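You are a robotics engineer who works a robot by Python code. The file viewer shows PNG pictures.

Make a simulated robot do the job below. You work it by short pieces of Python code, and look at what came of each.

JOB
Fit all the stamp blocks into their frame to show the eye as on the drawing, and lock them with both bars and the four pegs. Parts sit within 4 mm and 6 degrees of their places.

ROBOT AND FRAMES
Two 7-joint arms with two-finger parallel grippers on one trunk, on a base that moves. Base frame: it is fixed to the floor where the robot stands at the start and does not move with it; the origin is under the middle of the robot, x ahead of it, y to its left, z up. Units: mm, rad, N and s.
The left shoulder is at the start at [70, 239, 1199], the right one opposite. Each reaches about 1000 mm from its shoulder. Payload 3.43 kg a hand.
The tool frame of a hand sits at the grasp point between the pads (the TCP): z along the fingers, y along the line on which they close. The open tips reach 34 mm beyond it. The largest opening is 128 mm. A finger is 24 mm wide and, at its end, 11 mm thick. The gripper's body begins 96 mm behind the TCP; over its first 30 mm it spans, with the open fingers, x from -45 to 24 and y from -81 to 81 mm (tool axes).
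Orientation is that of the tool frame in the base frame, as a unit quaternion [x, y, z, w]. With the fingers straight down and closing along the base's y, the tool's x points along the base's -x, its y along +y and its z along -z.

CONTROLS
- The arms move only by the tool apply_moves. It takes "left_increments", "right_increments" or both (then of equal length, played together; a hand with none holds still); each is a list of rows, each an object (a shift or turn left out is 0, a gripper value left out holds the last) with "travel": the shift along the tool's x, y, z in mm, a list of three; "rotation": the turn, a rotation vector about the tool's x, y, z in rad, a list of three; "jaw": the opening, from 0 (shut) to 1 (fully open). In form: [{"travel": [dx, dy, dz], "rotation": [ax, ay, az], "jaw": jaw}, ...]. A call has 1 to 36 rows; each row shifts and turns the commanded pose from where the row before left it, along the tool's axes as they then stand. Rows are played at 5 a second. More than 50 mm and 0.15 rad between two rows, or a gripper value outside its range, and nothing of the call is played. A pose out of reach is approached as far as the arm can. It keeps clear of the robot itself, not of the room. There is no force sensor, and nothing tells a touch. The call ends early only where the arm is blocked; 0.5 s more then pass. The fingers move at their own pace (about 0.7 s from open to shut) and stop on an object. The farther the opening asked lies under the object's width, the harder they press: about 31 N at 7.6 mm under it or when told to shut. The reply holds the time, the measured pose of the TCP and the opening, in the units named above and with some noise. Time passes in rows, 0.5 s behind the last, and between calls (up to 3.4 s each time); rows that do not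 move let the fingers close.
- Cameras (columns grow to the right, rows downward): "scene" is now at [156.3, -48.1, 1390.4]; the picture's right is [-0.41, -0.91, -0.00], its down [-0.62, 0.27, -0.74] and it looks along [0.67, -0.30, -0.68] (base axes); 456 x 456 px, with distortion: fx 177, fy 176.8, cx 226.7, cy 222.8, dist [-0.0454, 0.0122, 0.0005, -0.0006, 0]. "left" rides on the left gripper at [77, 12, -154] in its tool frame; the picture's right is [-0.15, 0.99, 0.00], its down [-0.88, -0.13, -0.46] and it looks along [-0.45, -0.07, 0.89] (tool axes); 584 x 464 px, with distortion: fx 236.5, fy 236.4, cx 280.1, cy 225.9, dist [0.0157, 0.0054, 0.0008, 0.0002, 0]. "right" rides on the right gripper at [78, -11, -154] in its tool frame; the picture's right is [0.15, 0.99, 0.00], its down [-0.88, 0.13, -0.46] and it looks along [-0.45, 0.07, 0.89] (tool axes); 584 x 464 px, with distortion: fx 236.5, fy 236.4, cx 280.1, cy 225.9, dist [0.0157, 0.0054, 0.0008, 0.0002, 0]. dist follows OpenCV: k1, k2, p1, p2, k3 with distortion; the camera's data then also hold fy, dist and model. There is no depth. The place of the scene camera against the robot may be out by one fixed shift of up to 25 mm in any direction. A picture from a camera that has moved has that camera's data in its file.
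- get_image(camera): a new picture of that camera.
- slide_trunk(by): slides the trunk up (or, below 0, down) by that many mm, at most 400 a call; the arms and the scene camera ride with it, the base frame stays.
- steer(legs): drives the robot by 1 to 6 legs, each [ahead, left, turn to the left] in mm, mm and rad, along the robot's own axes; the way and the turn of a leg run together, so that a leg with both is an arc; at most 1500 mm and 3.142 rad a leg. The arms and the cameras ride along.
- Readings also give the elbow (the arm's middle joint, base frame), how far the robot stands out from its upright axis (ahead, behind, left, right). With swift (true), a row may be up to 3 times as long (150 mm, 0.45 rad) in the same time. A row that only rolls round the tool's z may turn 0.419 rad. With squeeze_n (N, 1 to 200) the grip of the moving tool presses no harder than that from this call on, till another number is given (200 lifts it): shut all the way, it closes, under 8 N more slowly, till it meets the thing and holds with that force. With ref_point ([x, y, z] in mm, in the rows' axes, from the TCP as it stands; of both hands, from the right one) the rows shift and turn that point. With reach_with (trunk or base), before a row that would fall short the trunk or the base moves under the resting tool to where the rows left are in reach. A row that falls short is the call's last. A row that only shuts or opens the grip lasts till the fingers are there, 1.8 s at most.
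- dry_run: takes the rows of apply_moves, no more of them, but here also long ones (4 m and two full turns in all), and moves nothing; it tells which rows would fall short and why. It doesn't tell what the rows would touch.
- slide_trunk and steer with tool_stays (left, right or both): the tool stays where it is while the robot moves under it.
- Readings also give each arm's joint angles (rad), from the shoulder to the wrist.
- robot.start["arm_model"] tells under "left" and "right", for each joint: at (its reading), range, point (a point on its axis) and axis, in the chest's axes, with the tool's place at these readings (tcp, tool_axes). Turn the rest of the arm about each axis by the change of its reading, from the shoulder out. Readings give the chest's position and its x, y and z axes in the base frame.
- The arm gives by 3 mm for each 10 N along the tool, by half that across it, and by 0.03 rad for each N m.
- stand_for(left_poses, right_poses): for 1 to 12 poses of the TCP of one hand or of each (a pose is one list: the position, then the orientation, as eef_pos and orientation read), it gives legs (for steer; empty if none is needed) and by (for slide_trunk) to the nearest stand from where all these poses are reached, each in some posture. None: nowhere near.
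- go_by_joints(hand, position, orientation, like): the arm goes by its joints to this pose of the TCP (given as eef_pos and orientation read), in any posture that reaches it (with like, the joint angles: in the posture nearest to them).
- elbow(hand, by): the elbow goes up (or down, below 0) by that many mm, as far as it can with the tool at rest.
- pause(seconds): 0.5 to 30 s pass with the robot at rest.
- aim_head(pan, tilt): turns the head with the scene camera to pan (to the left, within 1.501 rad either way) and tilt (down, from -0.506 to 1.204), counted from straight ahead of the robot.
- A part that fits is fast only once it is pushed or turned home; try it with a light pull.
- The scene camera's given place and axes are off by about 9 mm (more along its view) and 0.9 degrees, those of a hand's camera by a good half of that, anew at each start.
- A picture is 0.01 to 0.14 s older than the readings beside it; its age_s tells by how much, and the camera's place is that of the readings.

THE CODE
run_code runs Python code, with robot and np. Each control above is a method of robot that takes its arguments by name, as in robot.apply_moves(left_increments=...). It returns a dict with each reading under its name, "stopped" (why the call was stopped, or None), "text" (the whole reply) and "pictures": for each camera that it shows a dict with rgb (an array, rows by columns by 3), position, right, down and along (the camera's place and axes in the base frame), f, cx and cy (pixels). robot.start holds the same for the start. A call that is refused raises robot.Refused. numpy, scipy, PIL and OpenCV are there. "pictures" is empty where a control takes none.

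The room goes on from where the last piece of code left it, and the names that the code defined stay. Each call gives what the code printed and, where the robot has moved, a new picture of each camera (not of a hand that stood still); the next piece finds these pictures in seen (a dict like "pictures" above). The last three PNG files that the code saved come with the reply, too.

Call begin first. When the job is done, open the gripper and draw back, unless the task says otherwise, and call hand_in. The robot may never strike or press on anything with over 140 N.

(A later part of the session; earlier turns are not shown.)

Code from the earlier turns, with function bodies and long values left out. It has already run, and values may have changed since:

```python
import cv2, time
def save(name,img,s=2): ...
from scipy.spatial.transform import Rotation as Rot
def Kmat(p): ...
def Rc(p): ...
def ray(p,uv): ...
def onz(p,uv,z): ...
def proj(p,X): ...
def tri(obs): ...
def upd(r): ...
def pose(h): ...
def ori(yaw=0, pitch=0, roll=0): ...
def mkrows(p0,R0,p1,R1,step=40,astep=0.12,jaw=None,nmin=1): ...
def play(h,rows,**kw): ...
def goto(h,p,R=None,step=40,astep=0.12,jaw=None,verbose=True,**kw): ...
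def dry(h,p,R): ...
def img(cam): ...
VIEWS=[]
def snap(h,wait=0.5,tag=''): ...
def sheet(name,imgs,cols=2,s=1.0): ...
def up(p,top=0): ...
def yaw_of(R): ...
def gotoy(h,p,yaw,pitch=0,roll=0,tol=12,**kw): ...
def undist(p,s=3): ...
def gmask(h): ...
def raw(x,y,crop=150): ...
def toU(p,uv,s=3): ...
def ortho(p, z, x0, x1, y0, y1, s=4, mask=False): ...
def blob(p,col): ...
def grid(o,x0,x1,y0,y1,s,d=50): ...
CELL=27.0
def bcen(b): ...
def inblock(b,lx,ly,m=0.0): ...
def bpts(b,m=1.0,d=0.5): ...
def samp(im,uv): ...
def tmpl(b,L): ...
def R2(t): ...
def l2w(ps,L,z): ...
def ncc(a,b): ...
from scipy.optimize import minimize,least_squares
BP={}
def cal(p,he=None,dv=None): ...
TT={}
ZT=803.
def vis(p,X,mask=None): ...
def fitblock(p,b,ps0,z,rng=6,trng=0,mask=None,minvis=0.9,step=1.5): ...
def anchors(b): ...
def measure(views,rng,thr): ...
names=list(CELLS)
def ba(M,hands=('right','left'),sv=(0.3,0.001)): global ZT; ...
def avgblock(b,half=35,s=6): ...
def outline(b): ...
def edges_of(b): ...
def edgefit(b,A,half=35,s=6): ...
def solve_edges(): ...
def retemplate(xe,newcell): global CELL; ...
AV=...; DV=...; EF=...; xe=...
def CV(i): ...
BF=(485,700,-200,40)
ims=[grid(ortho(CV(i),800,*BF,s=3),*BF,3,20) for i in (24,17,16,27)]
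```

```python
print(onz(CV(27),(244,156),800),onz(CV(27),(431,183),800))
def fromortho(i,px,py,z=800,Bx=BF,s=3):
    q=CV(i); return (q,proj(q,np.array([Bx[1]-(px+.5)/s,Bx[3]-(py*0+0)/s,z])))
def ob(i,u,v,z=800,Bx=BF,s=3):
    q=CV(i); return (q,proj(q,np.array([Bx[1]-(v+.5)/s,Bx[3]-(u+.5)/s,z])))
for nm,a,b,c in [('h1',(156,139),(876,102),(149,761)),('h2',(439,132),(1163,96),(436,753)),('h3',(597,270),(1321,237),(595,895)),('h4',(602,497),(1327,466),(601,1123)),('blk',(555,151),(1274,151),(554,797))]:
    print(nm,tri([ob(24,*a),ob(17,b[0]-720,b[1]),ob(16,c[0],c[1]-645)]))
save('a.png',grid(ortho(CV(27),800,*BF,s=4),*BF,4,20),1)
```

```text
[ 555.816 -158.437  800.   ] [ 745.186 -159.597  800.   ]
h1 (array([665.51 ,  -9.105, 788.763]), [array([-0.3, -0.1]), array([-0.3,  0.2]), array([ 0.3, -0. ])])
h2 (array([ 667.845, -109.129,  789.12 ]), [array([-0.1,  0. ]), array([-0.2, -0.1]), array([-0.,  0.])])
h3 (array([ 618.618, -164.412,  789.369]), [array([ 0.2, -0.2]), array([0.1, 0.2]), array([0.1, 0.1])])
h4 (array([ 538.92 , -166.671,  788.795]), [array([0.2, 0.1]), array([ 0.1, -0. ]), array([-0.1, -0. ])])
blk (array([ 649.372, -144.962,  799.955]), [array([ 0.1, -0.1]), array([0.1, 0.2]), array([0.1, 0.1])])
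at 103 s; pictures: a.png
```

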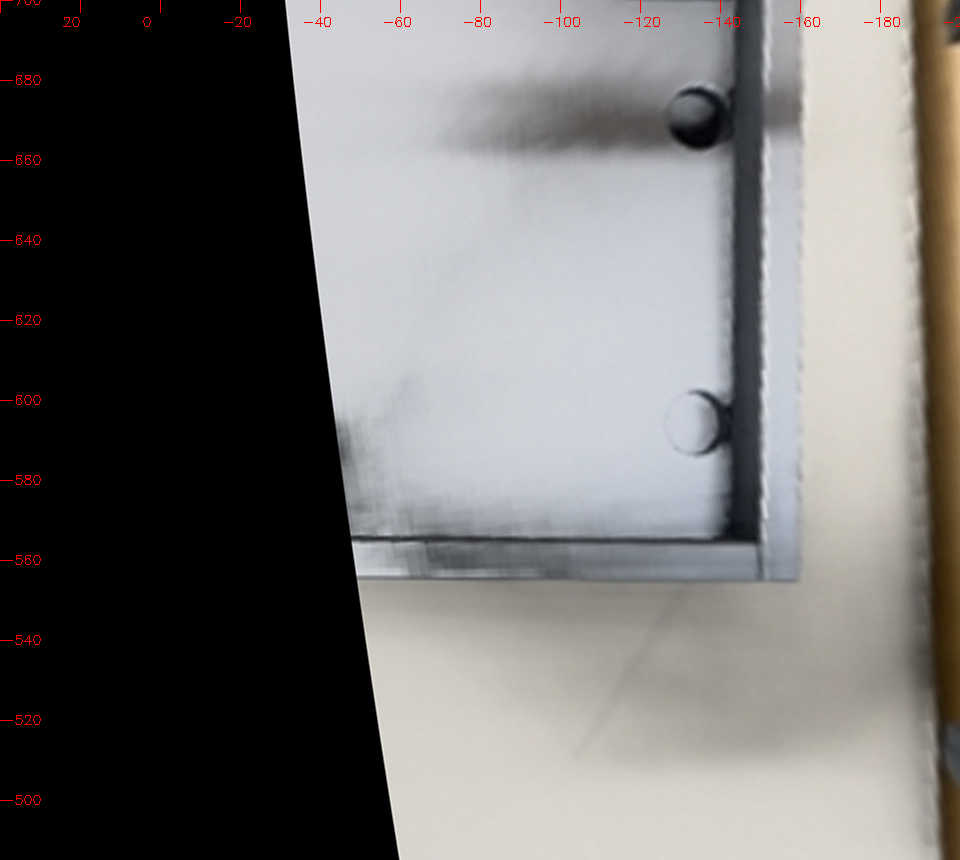

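```python
n0=len(VIEWS)
gotoy('right',[650,-70,930],-90,0); snap('right')
gotoy('right',[660,-50,920],0,0); snap('right')
BF2=(480,770,-200,90)
ims=[grid(ortho(CV(i),800,*BF2,s=2),*BF2,2,40) for i in (23,24,25,26,n0,n0+1)]
sheet('a.png',ims,3,1)
```

```text
right at [649.  -69.4 929.8] err [-1.   0.6 -0.2] rot err [-0.162  0.162 -0.162] w 127.7
right at [660.8 -49.7 920.5] err [0.8 0.3 0.5] rot err [-0.344  0.     0.   ] w 127.7
at 108 s; pictures: scene, right, a.png
```

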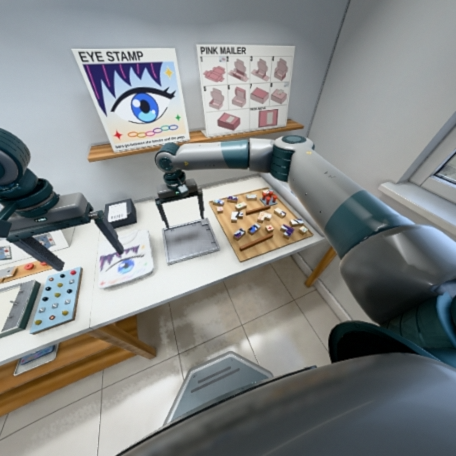

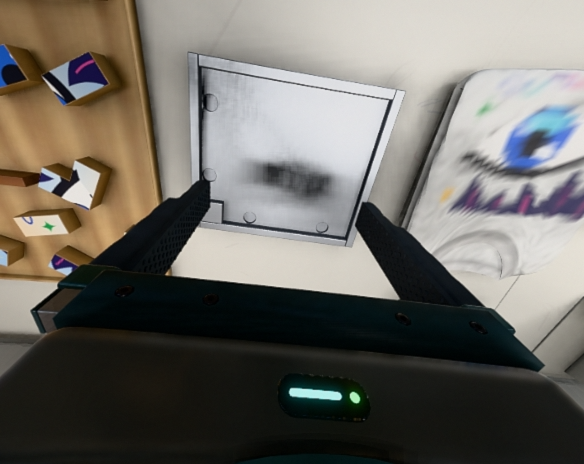

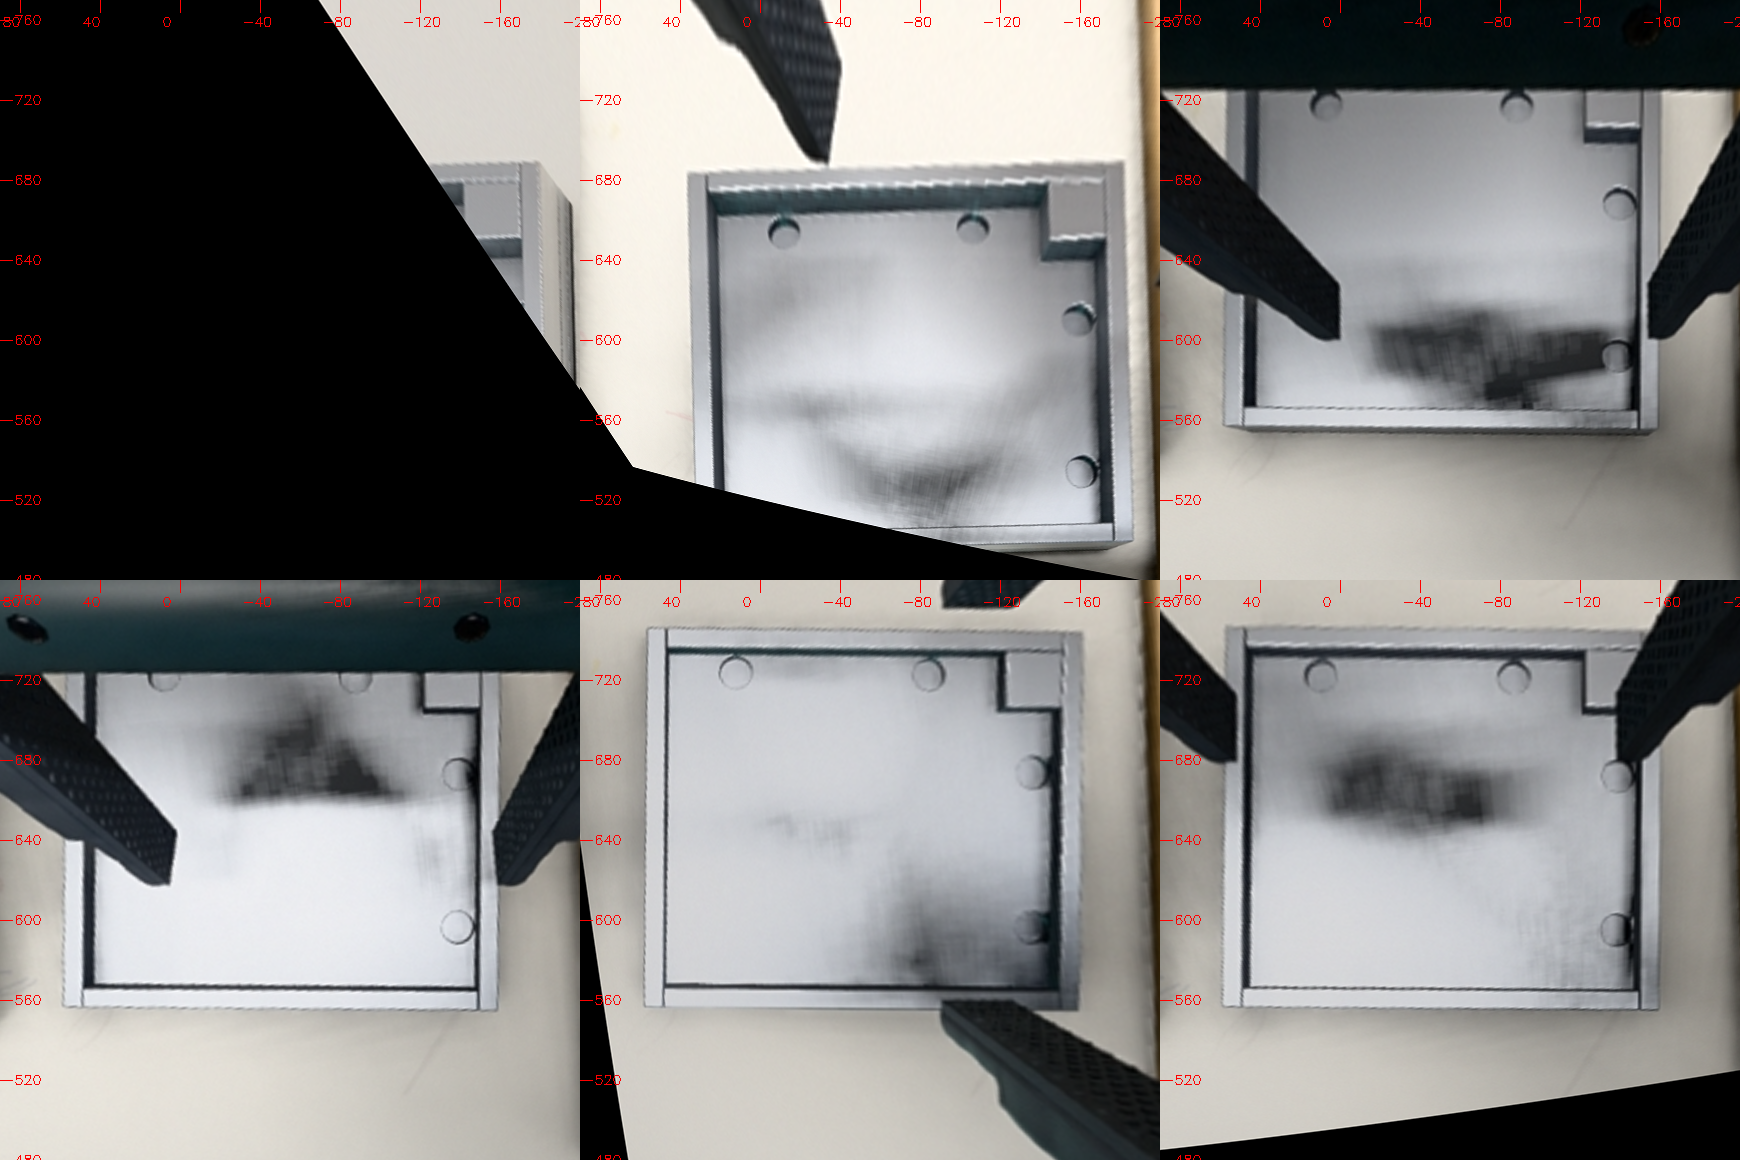

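```python
BF=(545,755,-170,70)
def medortho(ids,z,Bx,s):
    st=[]
    for i in ids:
        o,m=ortho(CV(i),z,*Bx,s=s,mask=True); o=o.astype(np.float32); o[m==0]=np.nan; st.append(o)
    return np.nan_to_num(np.nanmean(st,0)).astype(np.uint8)
import warnings; warnings.filterwarnings('ignore')
save('a.png',grid(ortho(CV(28),800,*BF,s=6),*BF,6,10),1)
save('b.png',grid(medortho([25,26,28,29],789,BF,6),*BF,6,10),1)
```

```text
at 108 s; pictures: a.png, b.png
```

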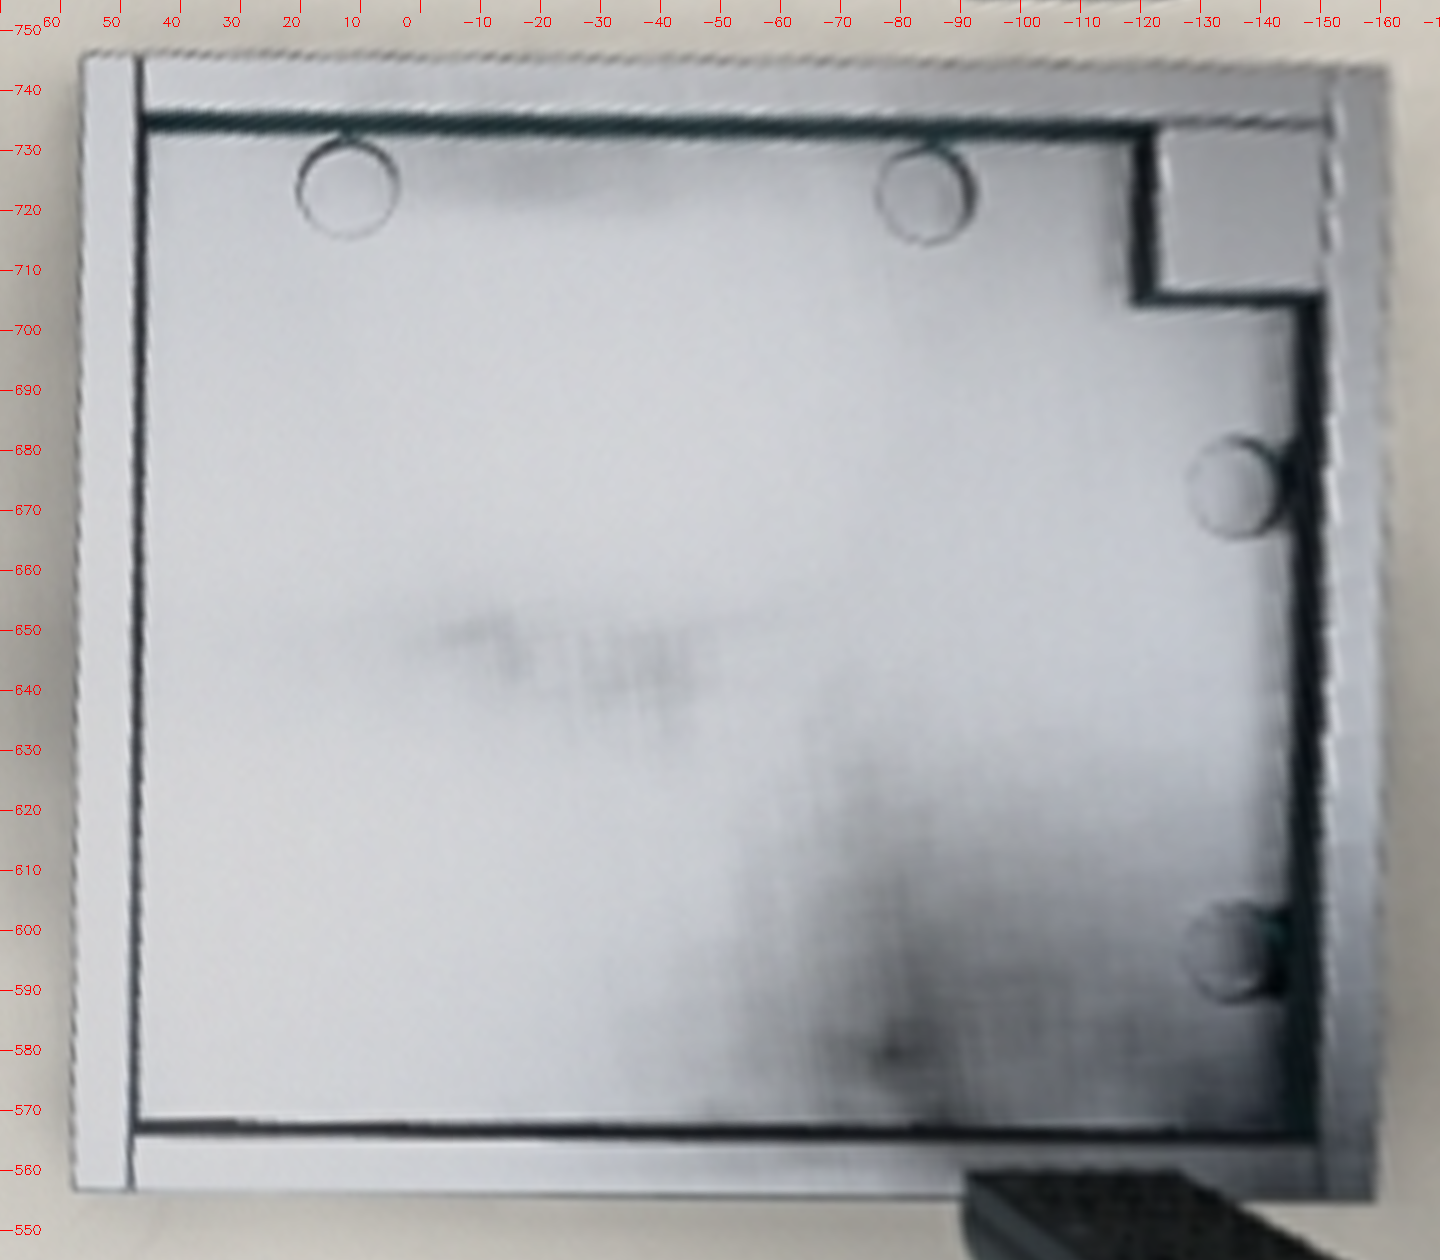

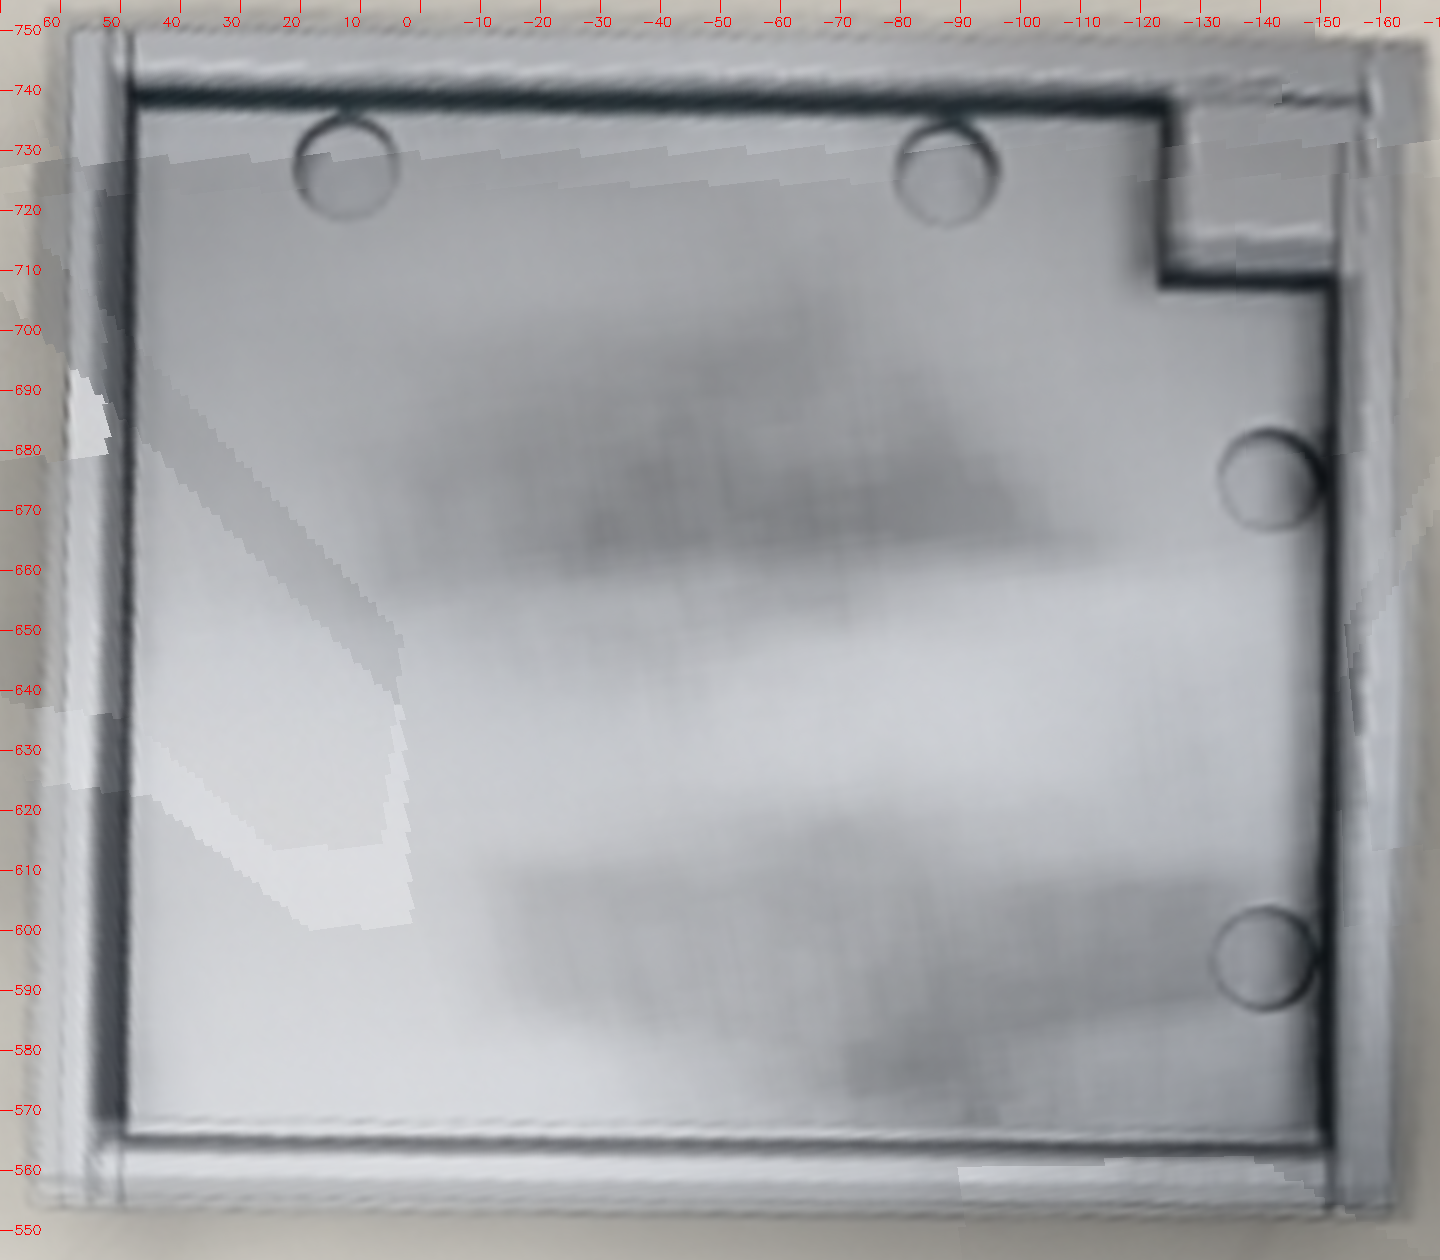

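```python
FR=np.array([566.3,47.7,-0.5]); ZW=800.;ZF=789.
HOLES=np.array([[161,-34.1],[161,-134.1],[110.3,-188.5],[30.4,-188.5]])
def crop(q,c,half=50,s=6,flip=True,draw=None):
    # enlarged crop around world point c (or pixel), with world polylines drawn
    uv=proj(q,c) if len(c)==3 else np.array(c,float)
    hw,hh=(half,half) if np.isscalar(half) else half
    sg=-1 if flip else 1
    A=np.array([[sg*s,0,hw*s-sg*s*uv[0]],[0,sg*s,hh*s-sg*s*uv[1]]],float)
    o=cv2.warpAffine(q['rgb'],A,(int(2*hw*s),int(2*hh*s)),flags=cv2.INTER_CUBIC)
    for it in (draw or []):
        pts,col=it if isinstance(it,tuple) else (it,(0,255,0))
        w=proj(q,np.array(pts,float).reshape(-1,3)); w=w@A[:,:2].T+A[:,2]
        if (np.abs(w)>2e4).any(): continue
        if len(w)==1: cv2.drawMarker(o,tuple(int(round(k)) for k in w[0]),col,0,8,1)
        else: cv2.polylines(o,[np.round(w*16).astype(np.int32)],False,col,1,cv2.LINE_AA,4)
    return o
def bedges(b,ps,z,g=0.4):
    out=[]
    for a,c,n in edges_of(b): out.append(l2w(ps,np.array([a,c])-n*g,z))
    return out
ims=[]
for i,b in [(23,'R'),(23,'J'),(21,'O'),(27,'I')]:
    ims.append(crop(CV(i),np.r_[BP[b][:2],800],45,8,draw=bedges(b,BP[b],ZT)+[(e,(255,0,0)) for e in bedges(b,BP[b],ZT-20)]))
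sheet('a.png',ims,2,1)
```

```text
at 108 s; pictures: a.png
```

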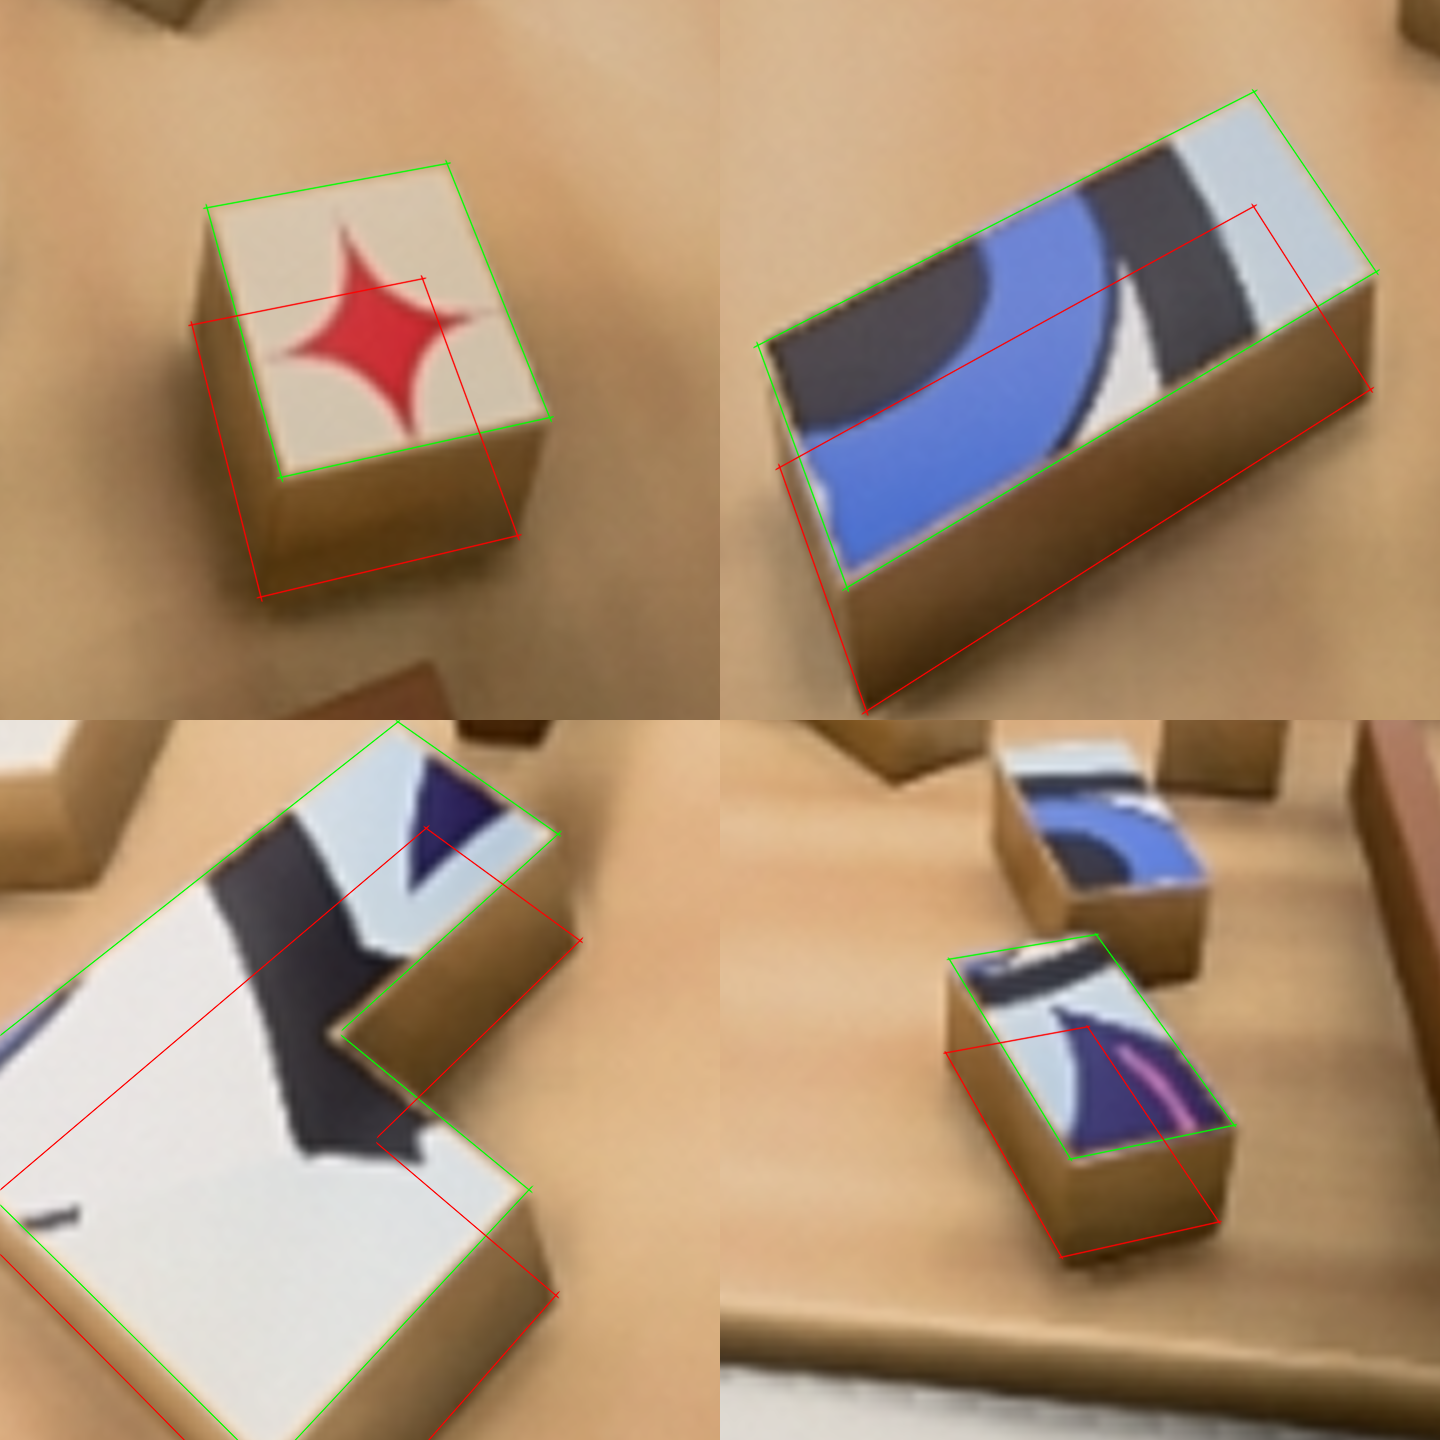

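```python
ims=[crop(CV(i),[755,-500,810],55,6) for i in (10,12,13,18,19,23)]
sheet('a.png',ims,3,0.9)
Bb=(490,730,-490,-220)
save('b.png',grid(medortho([5,6,7,8,9,11,12,13,14,18,22],808.7,Bb,5),*Bb,5,10),1)
```

```text
at 108 s; pictures: a.png, b.png
```

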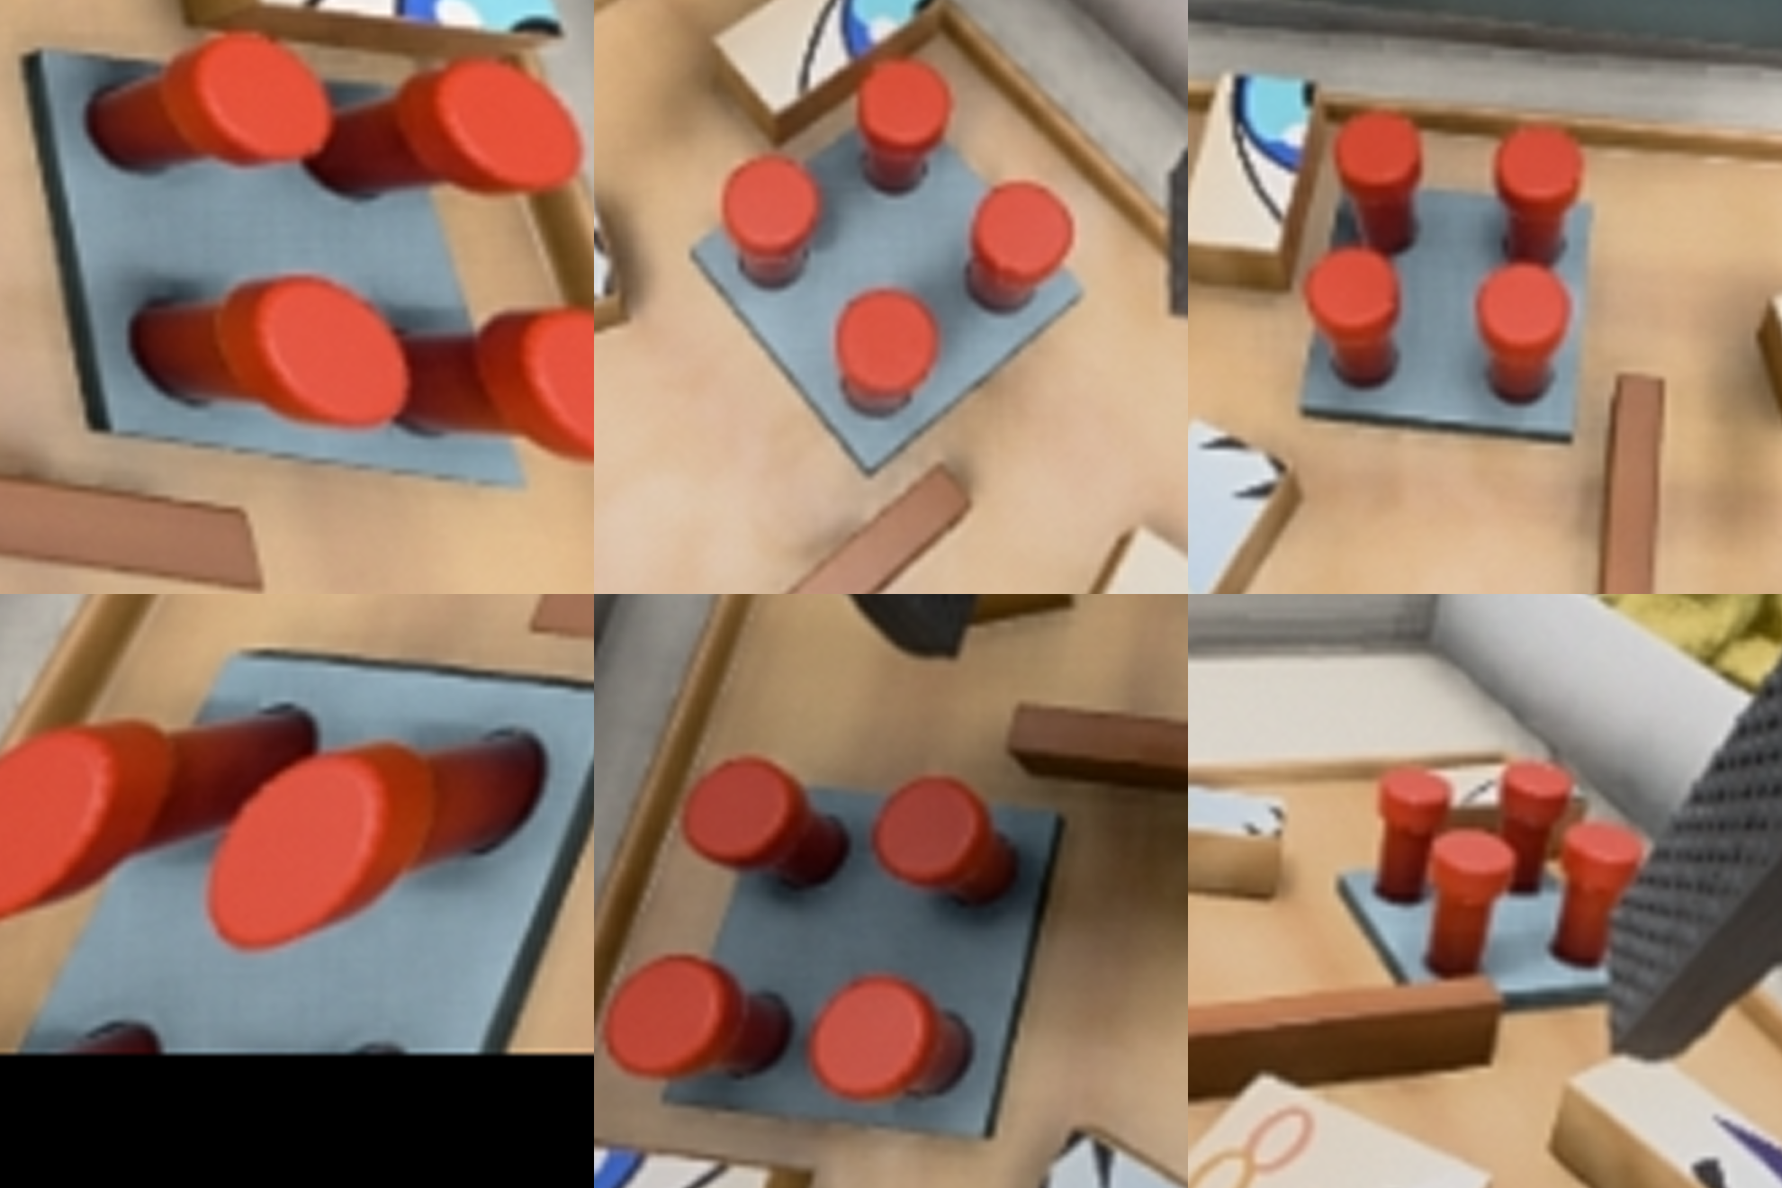

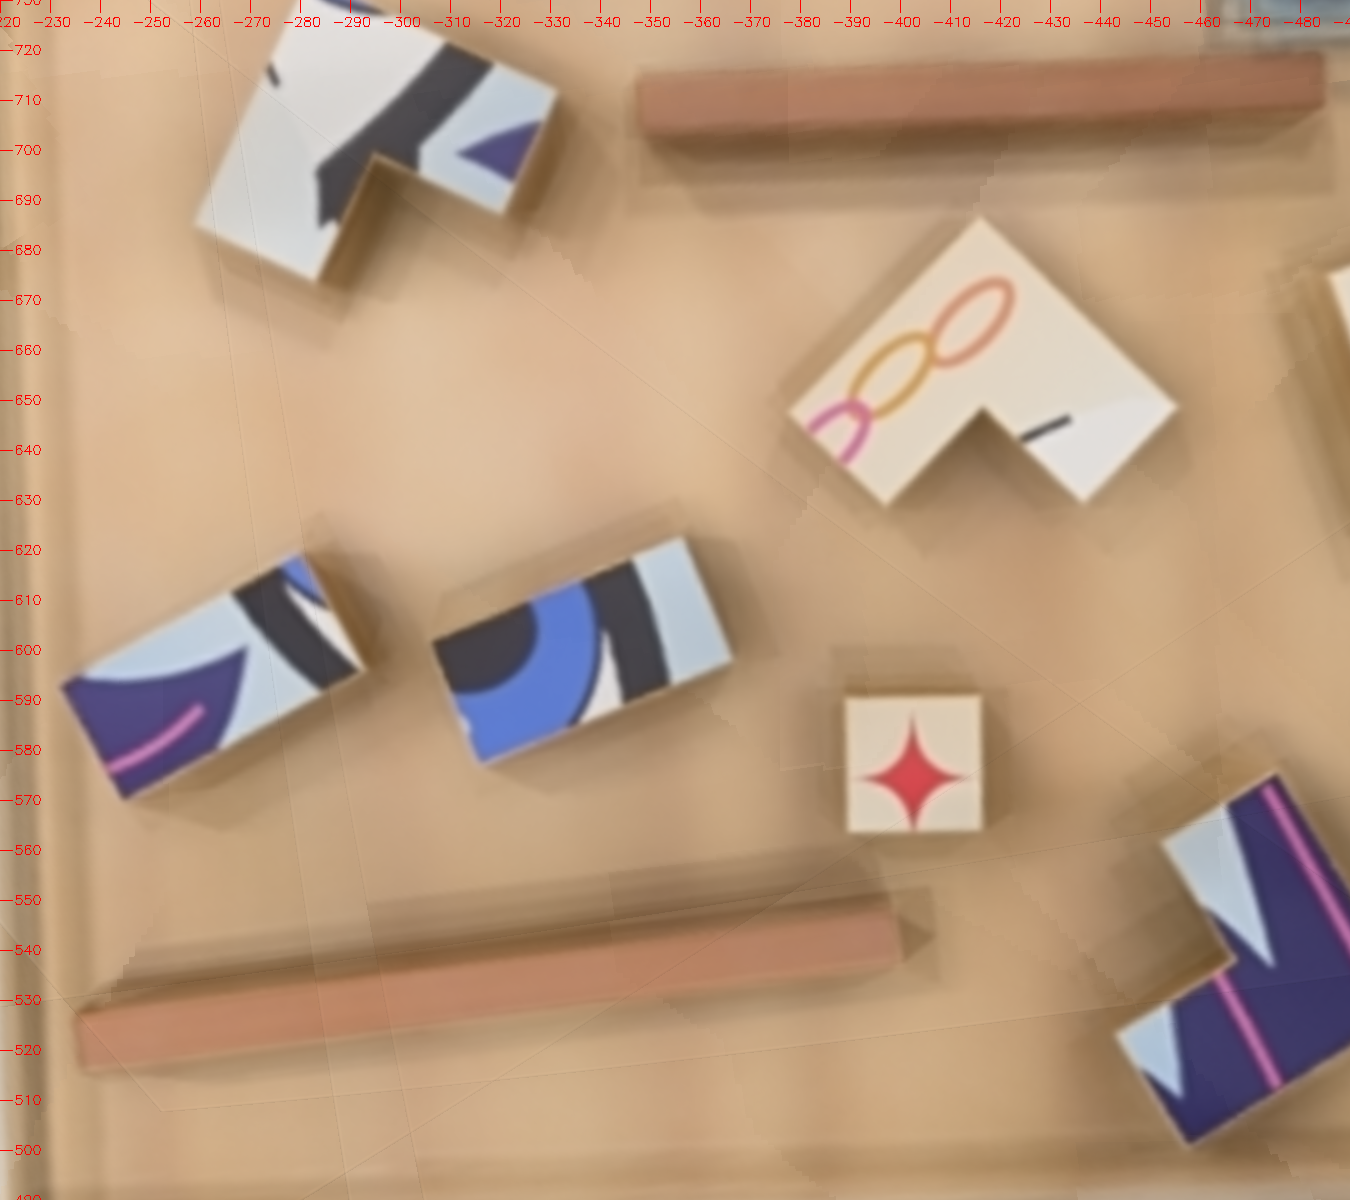

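```python
def jaw(h,w,n=4,**kw):
    r=play(h,[{'jaw':float(np.clip(w/128,0,1))}]*n,**kw); return r[h+'_gripper_width']
def t2w(p,X): return p['tR'].apply(np.array(X,float))+p['tp']
def fingers(p,w=None):
    w=p['w'] if w is None else w; out=[]
    for s in (-1,1):
        out.append(t2w(p,[[12,s*w/2,-10],[12,s*w/2,34],[-12,s*w/2,34],[-12,s*w/2,-10]]))
        out.append((t2w(p,[[12,s*w/2,34],[12,s*(w/2+11),34],[12,s*(w/2+11),14]]),(255,0,0)))
    return out
gotoy('right',[830,-60,900],0,0)
FV=[]
for w in (128,80,40,27,0):
    print(jaw('right',w,1)); FV.append(snap('right'))
ims=[crop(cal(p),t2w(p,[0,0,20]),(105,45),7,draw=fingers(p)) for p in FV[:1]+FV[2:3]+FV[4:]]
sheet('a.png',ims,1,0.9)
```

```text
right at [819.4 -57.4 901.3] err [-10.6   2.6   1.3] rot err [0.    0.115 0.115] w 127.7
127.7
80.4
40.1
27.5
0.2
at 116 s; pictures: scene, right, a.png
```

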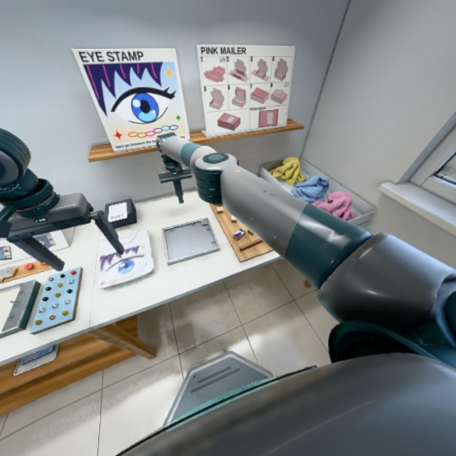

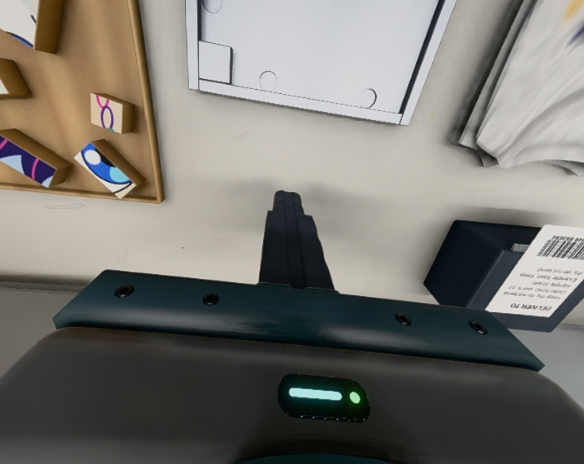

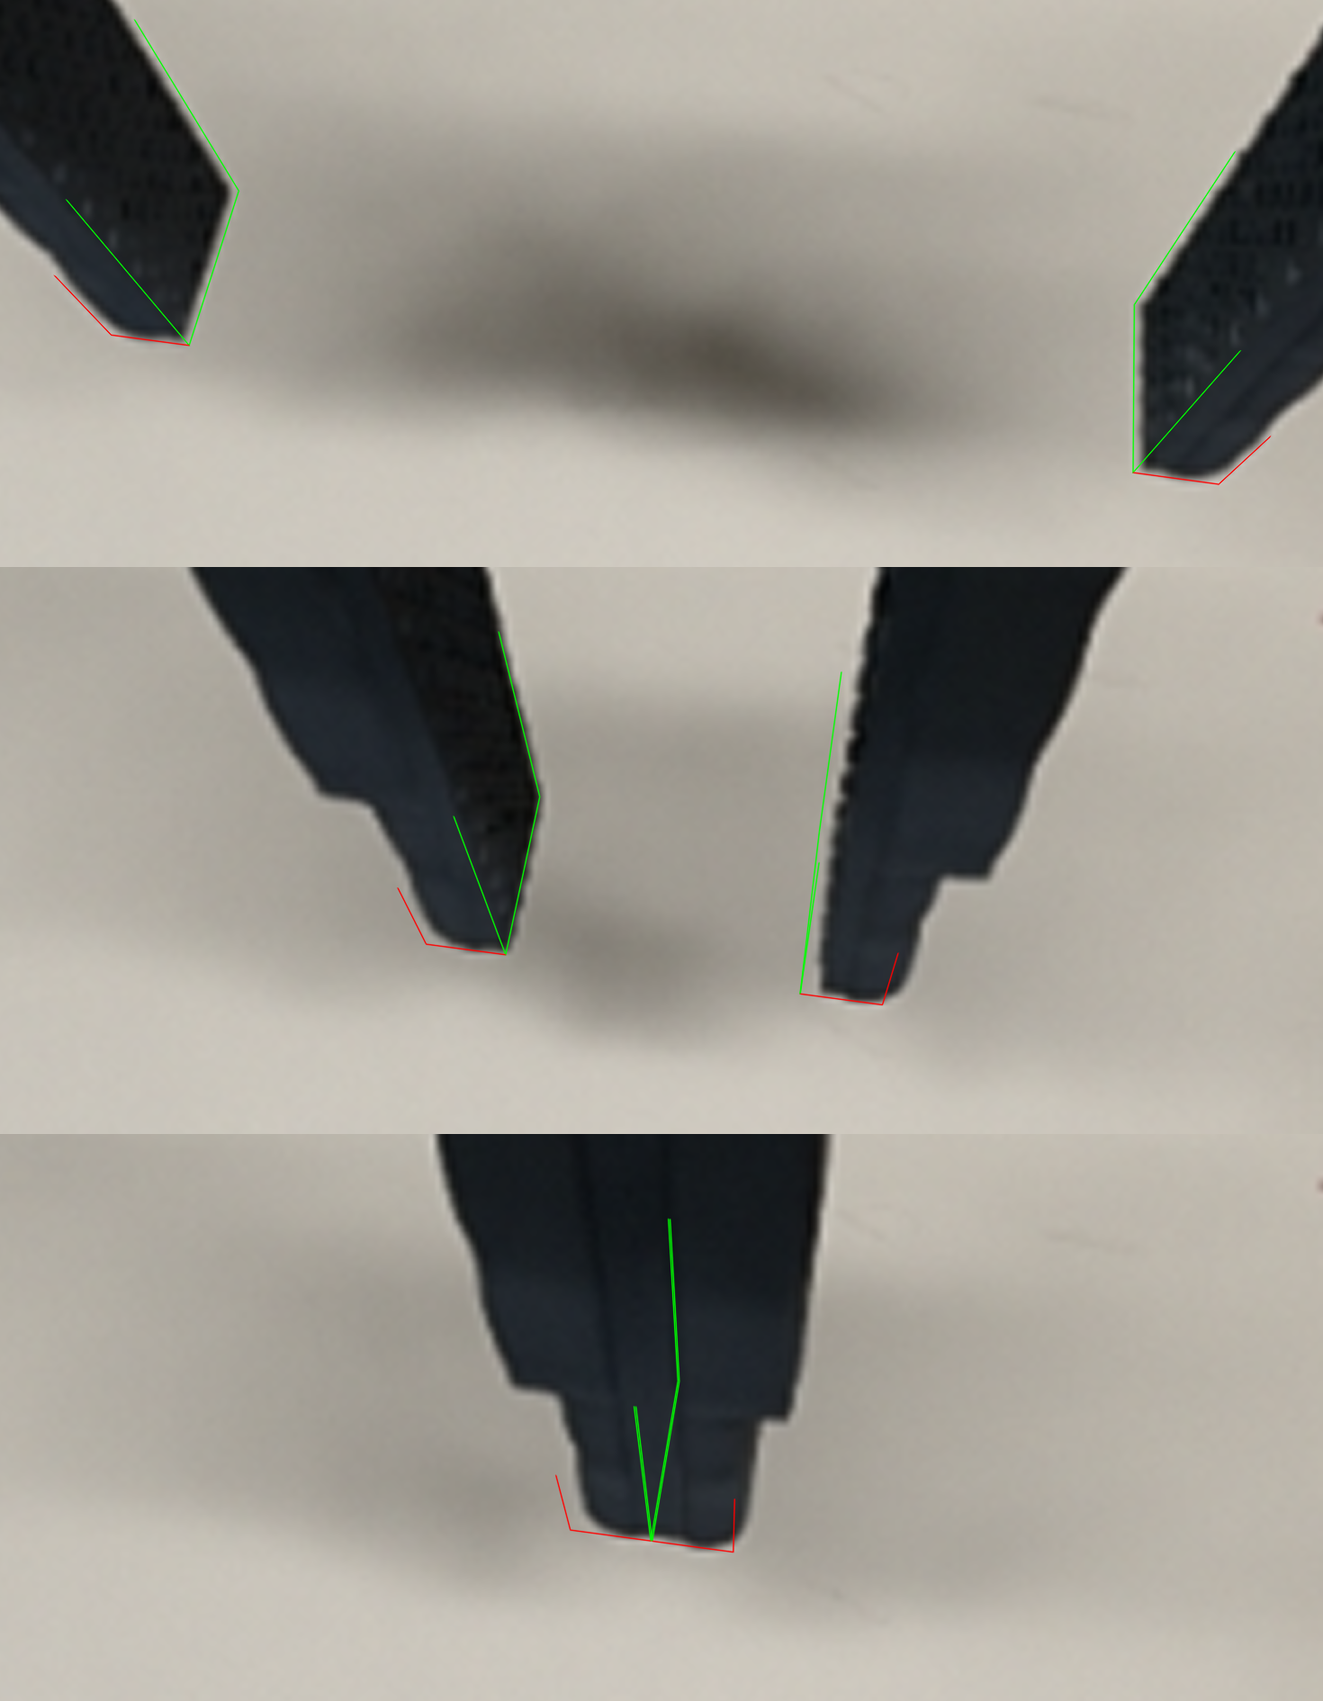

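```python
CT={}
for h in ('right','left'):
    ts=[];Rs=[]
    for p in VIEWS:
        if p['h']==h:
            t=p['tR'].inv().apply(p['pos0']-p['tp']); U_,_,Vt=np.linalg.svd(p['R0']); R=p['tR'].inv()*Rot.from_matrix(U_@Vt); ts.append(t);Rs.append(R.as_quat())
    CT[h]=(np.mean(ts,0),Rot.from_quat(Rs).mean()); print(h,CT[h][0],np.std(ts,0)); 
    if h=='right': print(np.array(ts[-5:]))
def toolpose(p):
    U_,_,Vt=np.linalg.svd(p['R0']); R=Rot.from_matrix(U_@Vt)*CT[p['h']][1].inv(); return p['pos0']-R.apply(CT[p['h']][0]),R
for p in VIEWS: p['tp'],p['tR']=toolpose(p)
gotoy('right',[790,-60,900],0,0)
FV2=[]
for w in (0,27,40,60,100,128,60,40,0):
    print(jaw('right',w,1)); FV2.append(snap('right'))
for p in FV2: p['tp'],p['tR']=toolpose(p)
ims=[crop(cal(p),t2w(p,[0,0,28]),(50,18),8,draw=fingers(p)) for p in FV[1:]+[FV2[k] for k in (0,1,2,3,6,7,8)]]
sheet('a.png',ims,2,1)
```

```text
right [  77.355  -11.656 -153.755] [0.73  1.039 0.891]
[[  77.123  -11.446 -153.3  ]
 [  78.1    -12.9   -153.5  ]
 [  77.735  -13.645 -153.745]
 [  77.735  -13.545 -153.745]
 [  77.608  -13.5   -153.845]]
left [  76.747   11.552 -153.501] [0.712 0.618 0.701]
right at [786.6 -61.8 902.3] err [-3.4 -1.8  2.3] rot err [ 0.    -0.229  0.229] w 0.2
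0.2
26.8
39.9
59.8
99.9
128.0
60.0
40.0
0.0
at 128 s; pictures: scene, right, a.png
```

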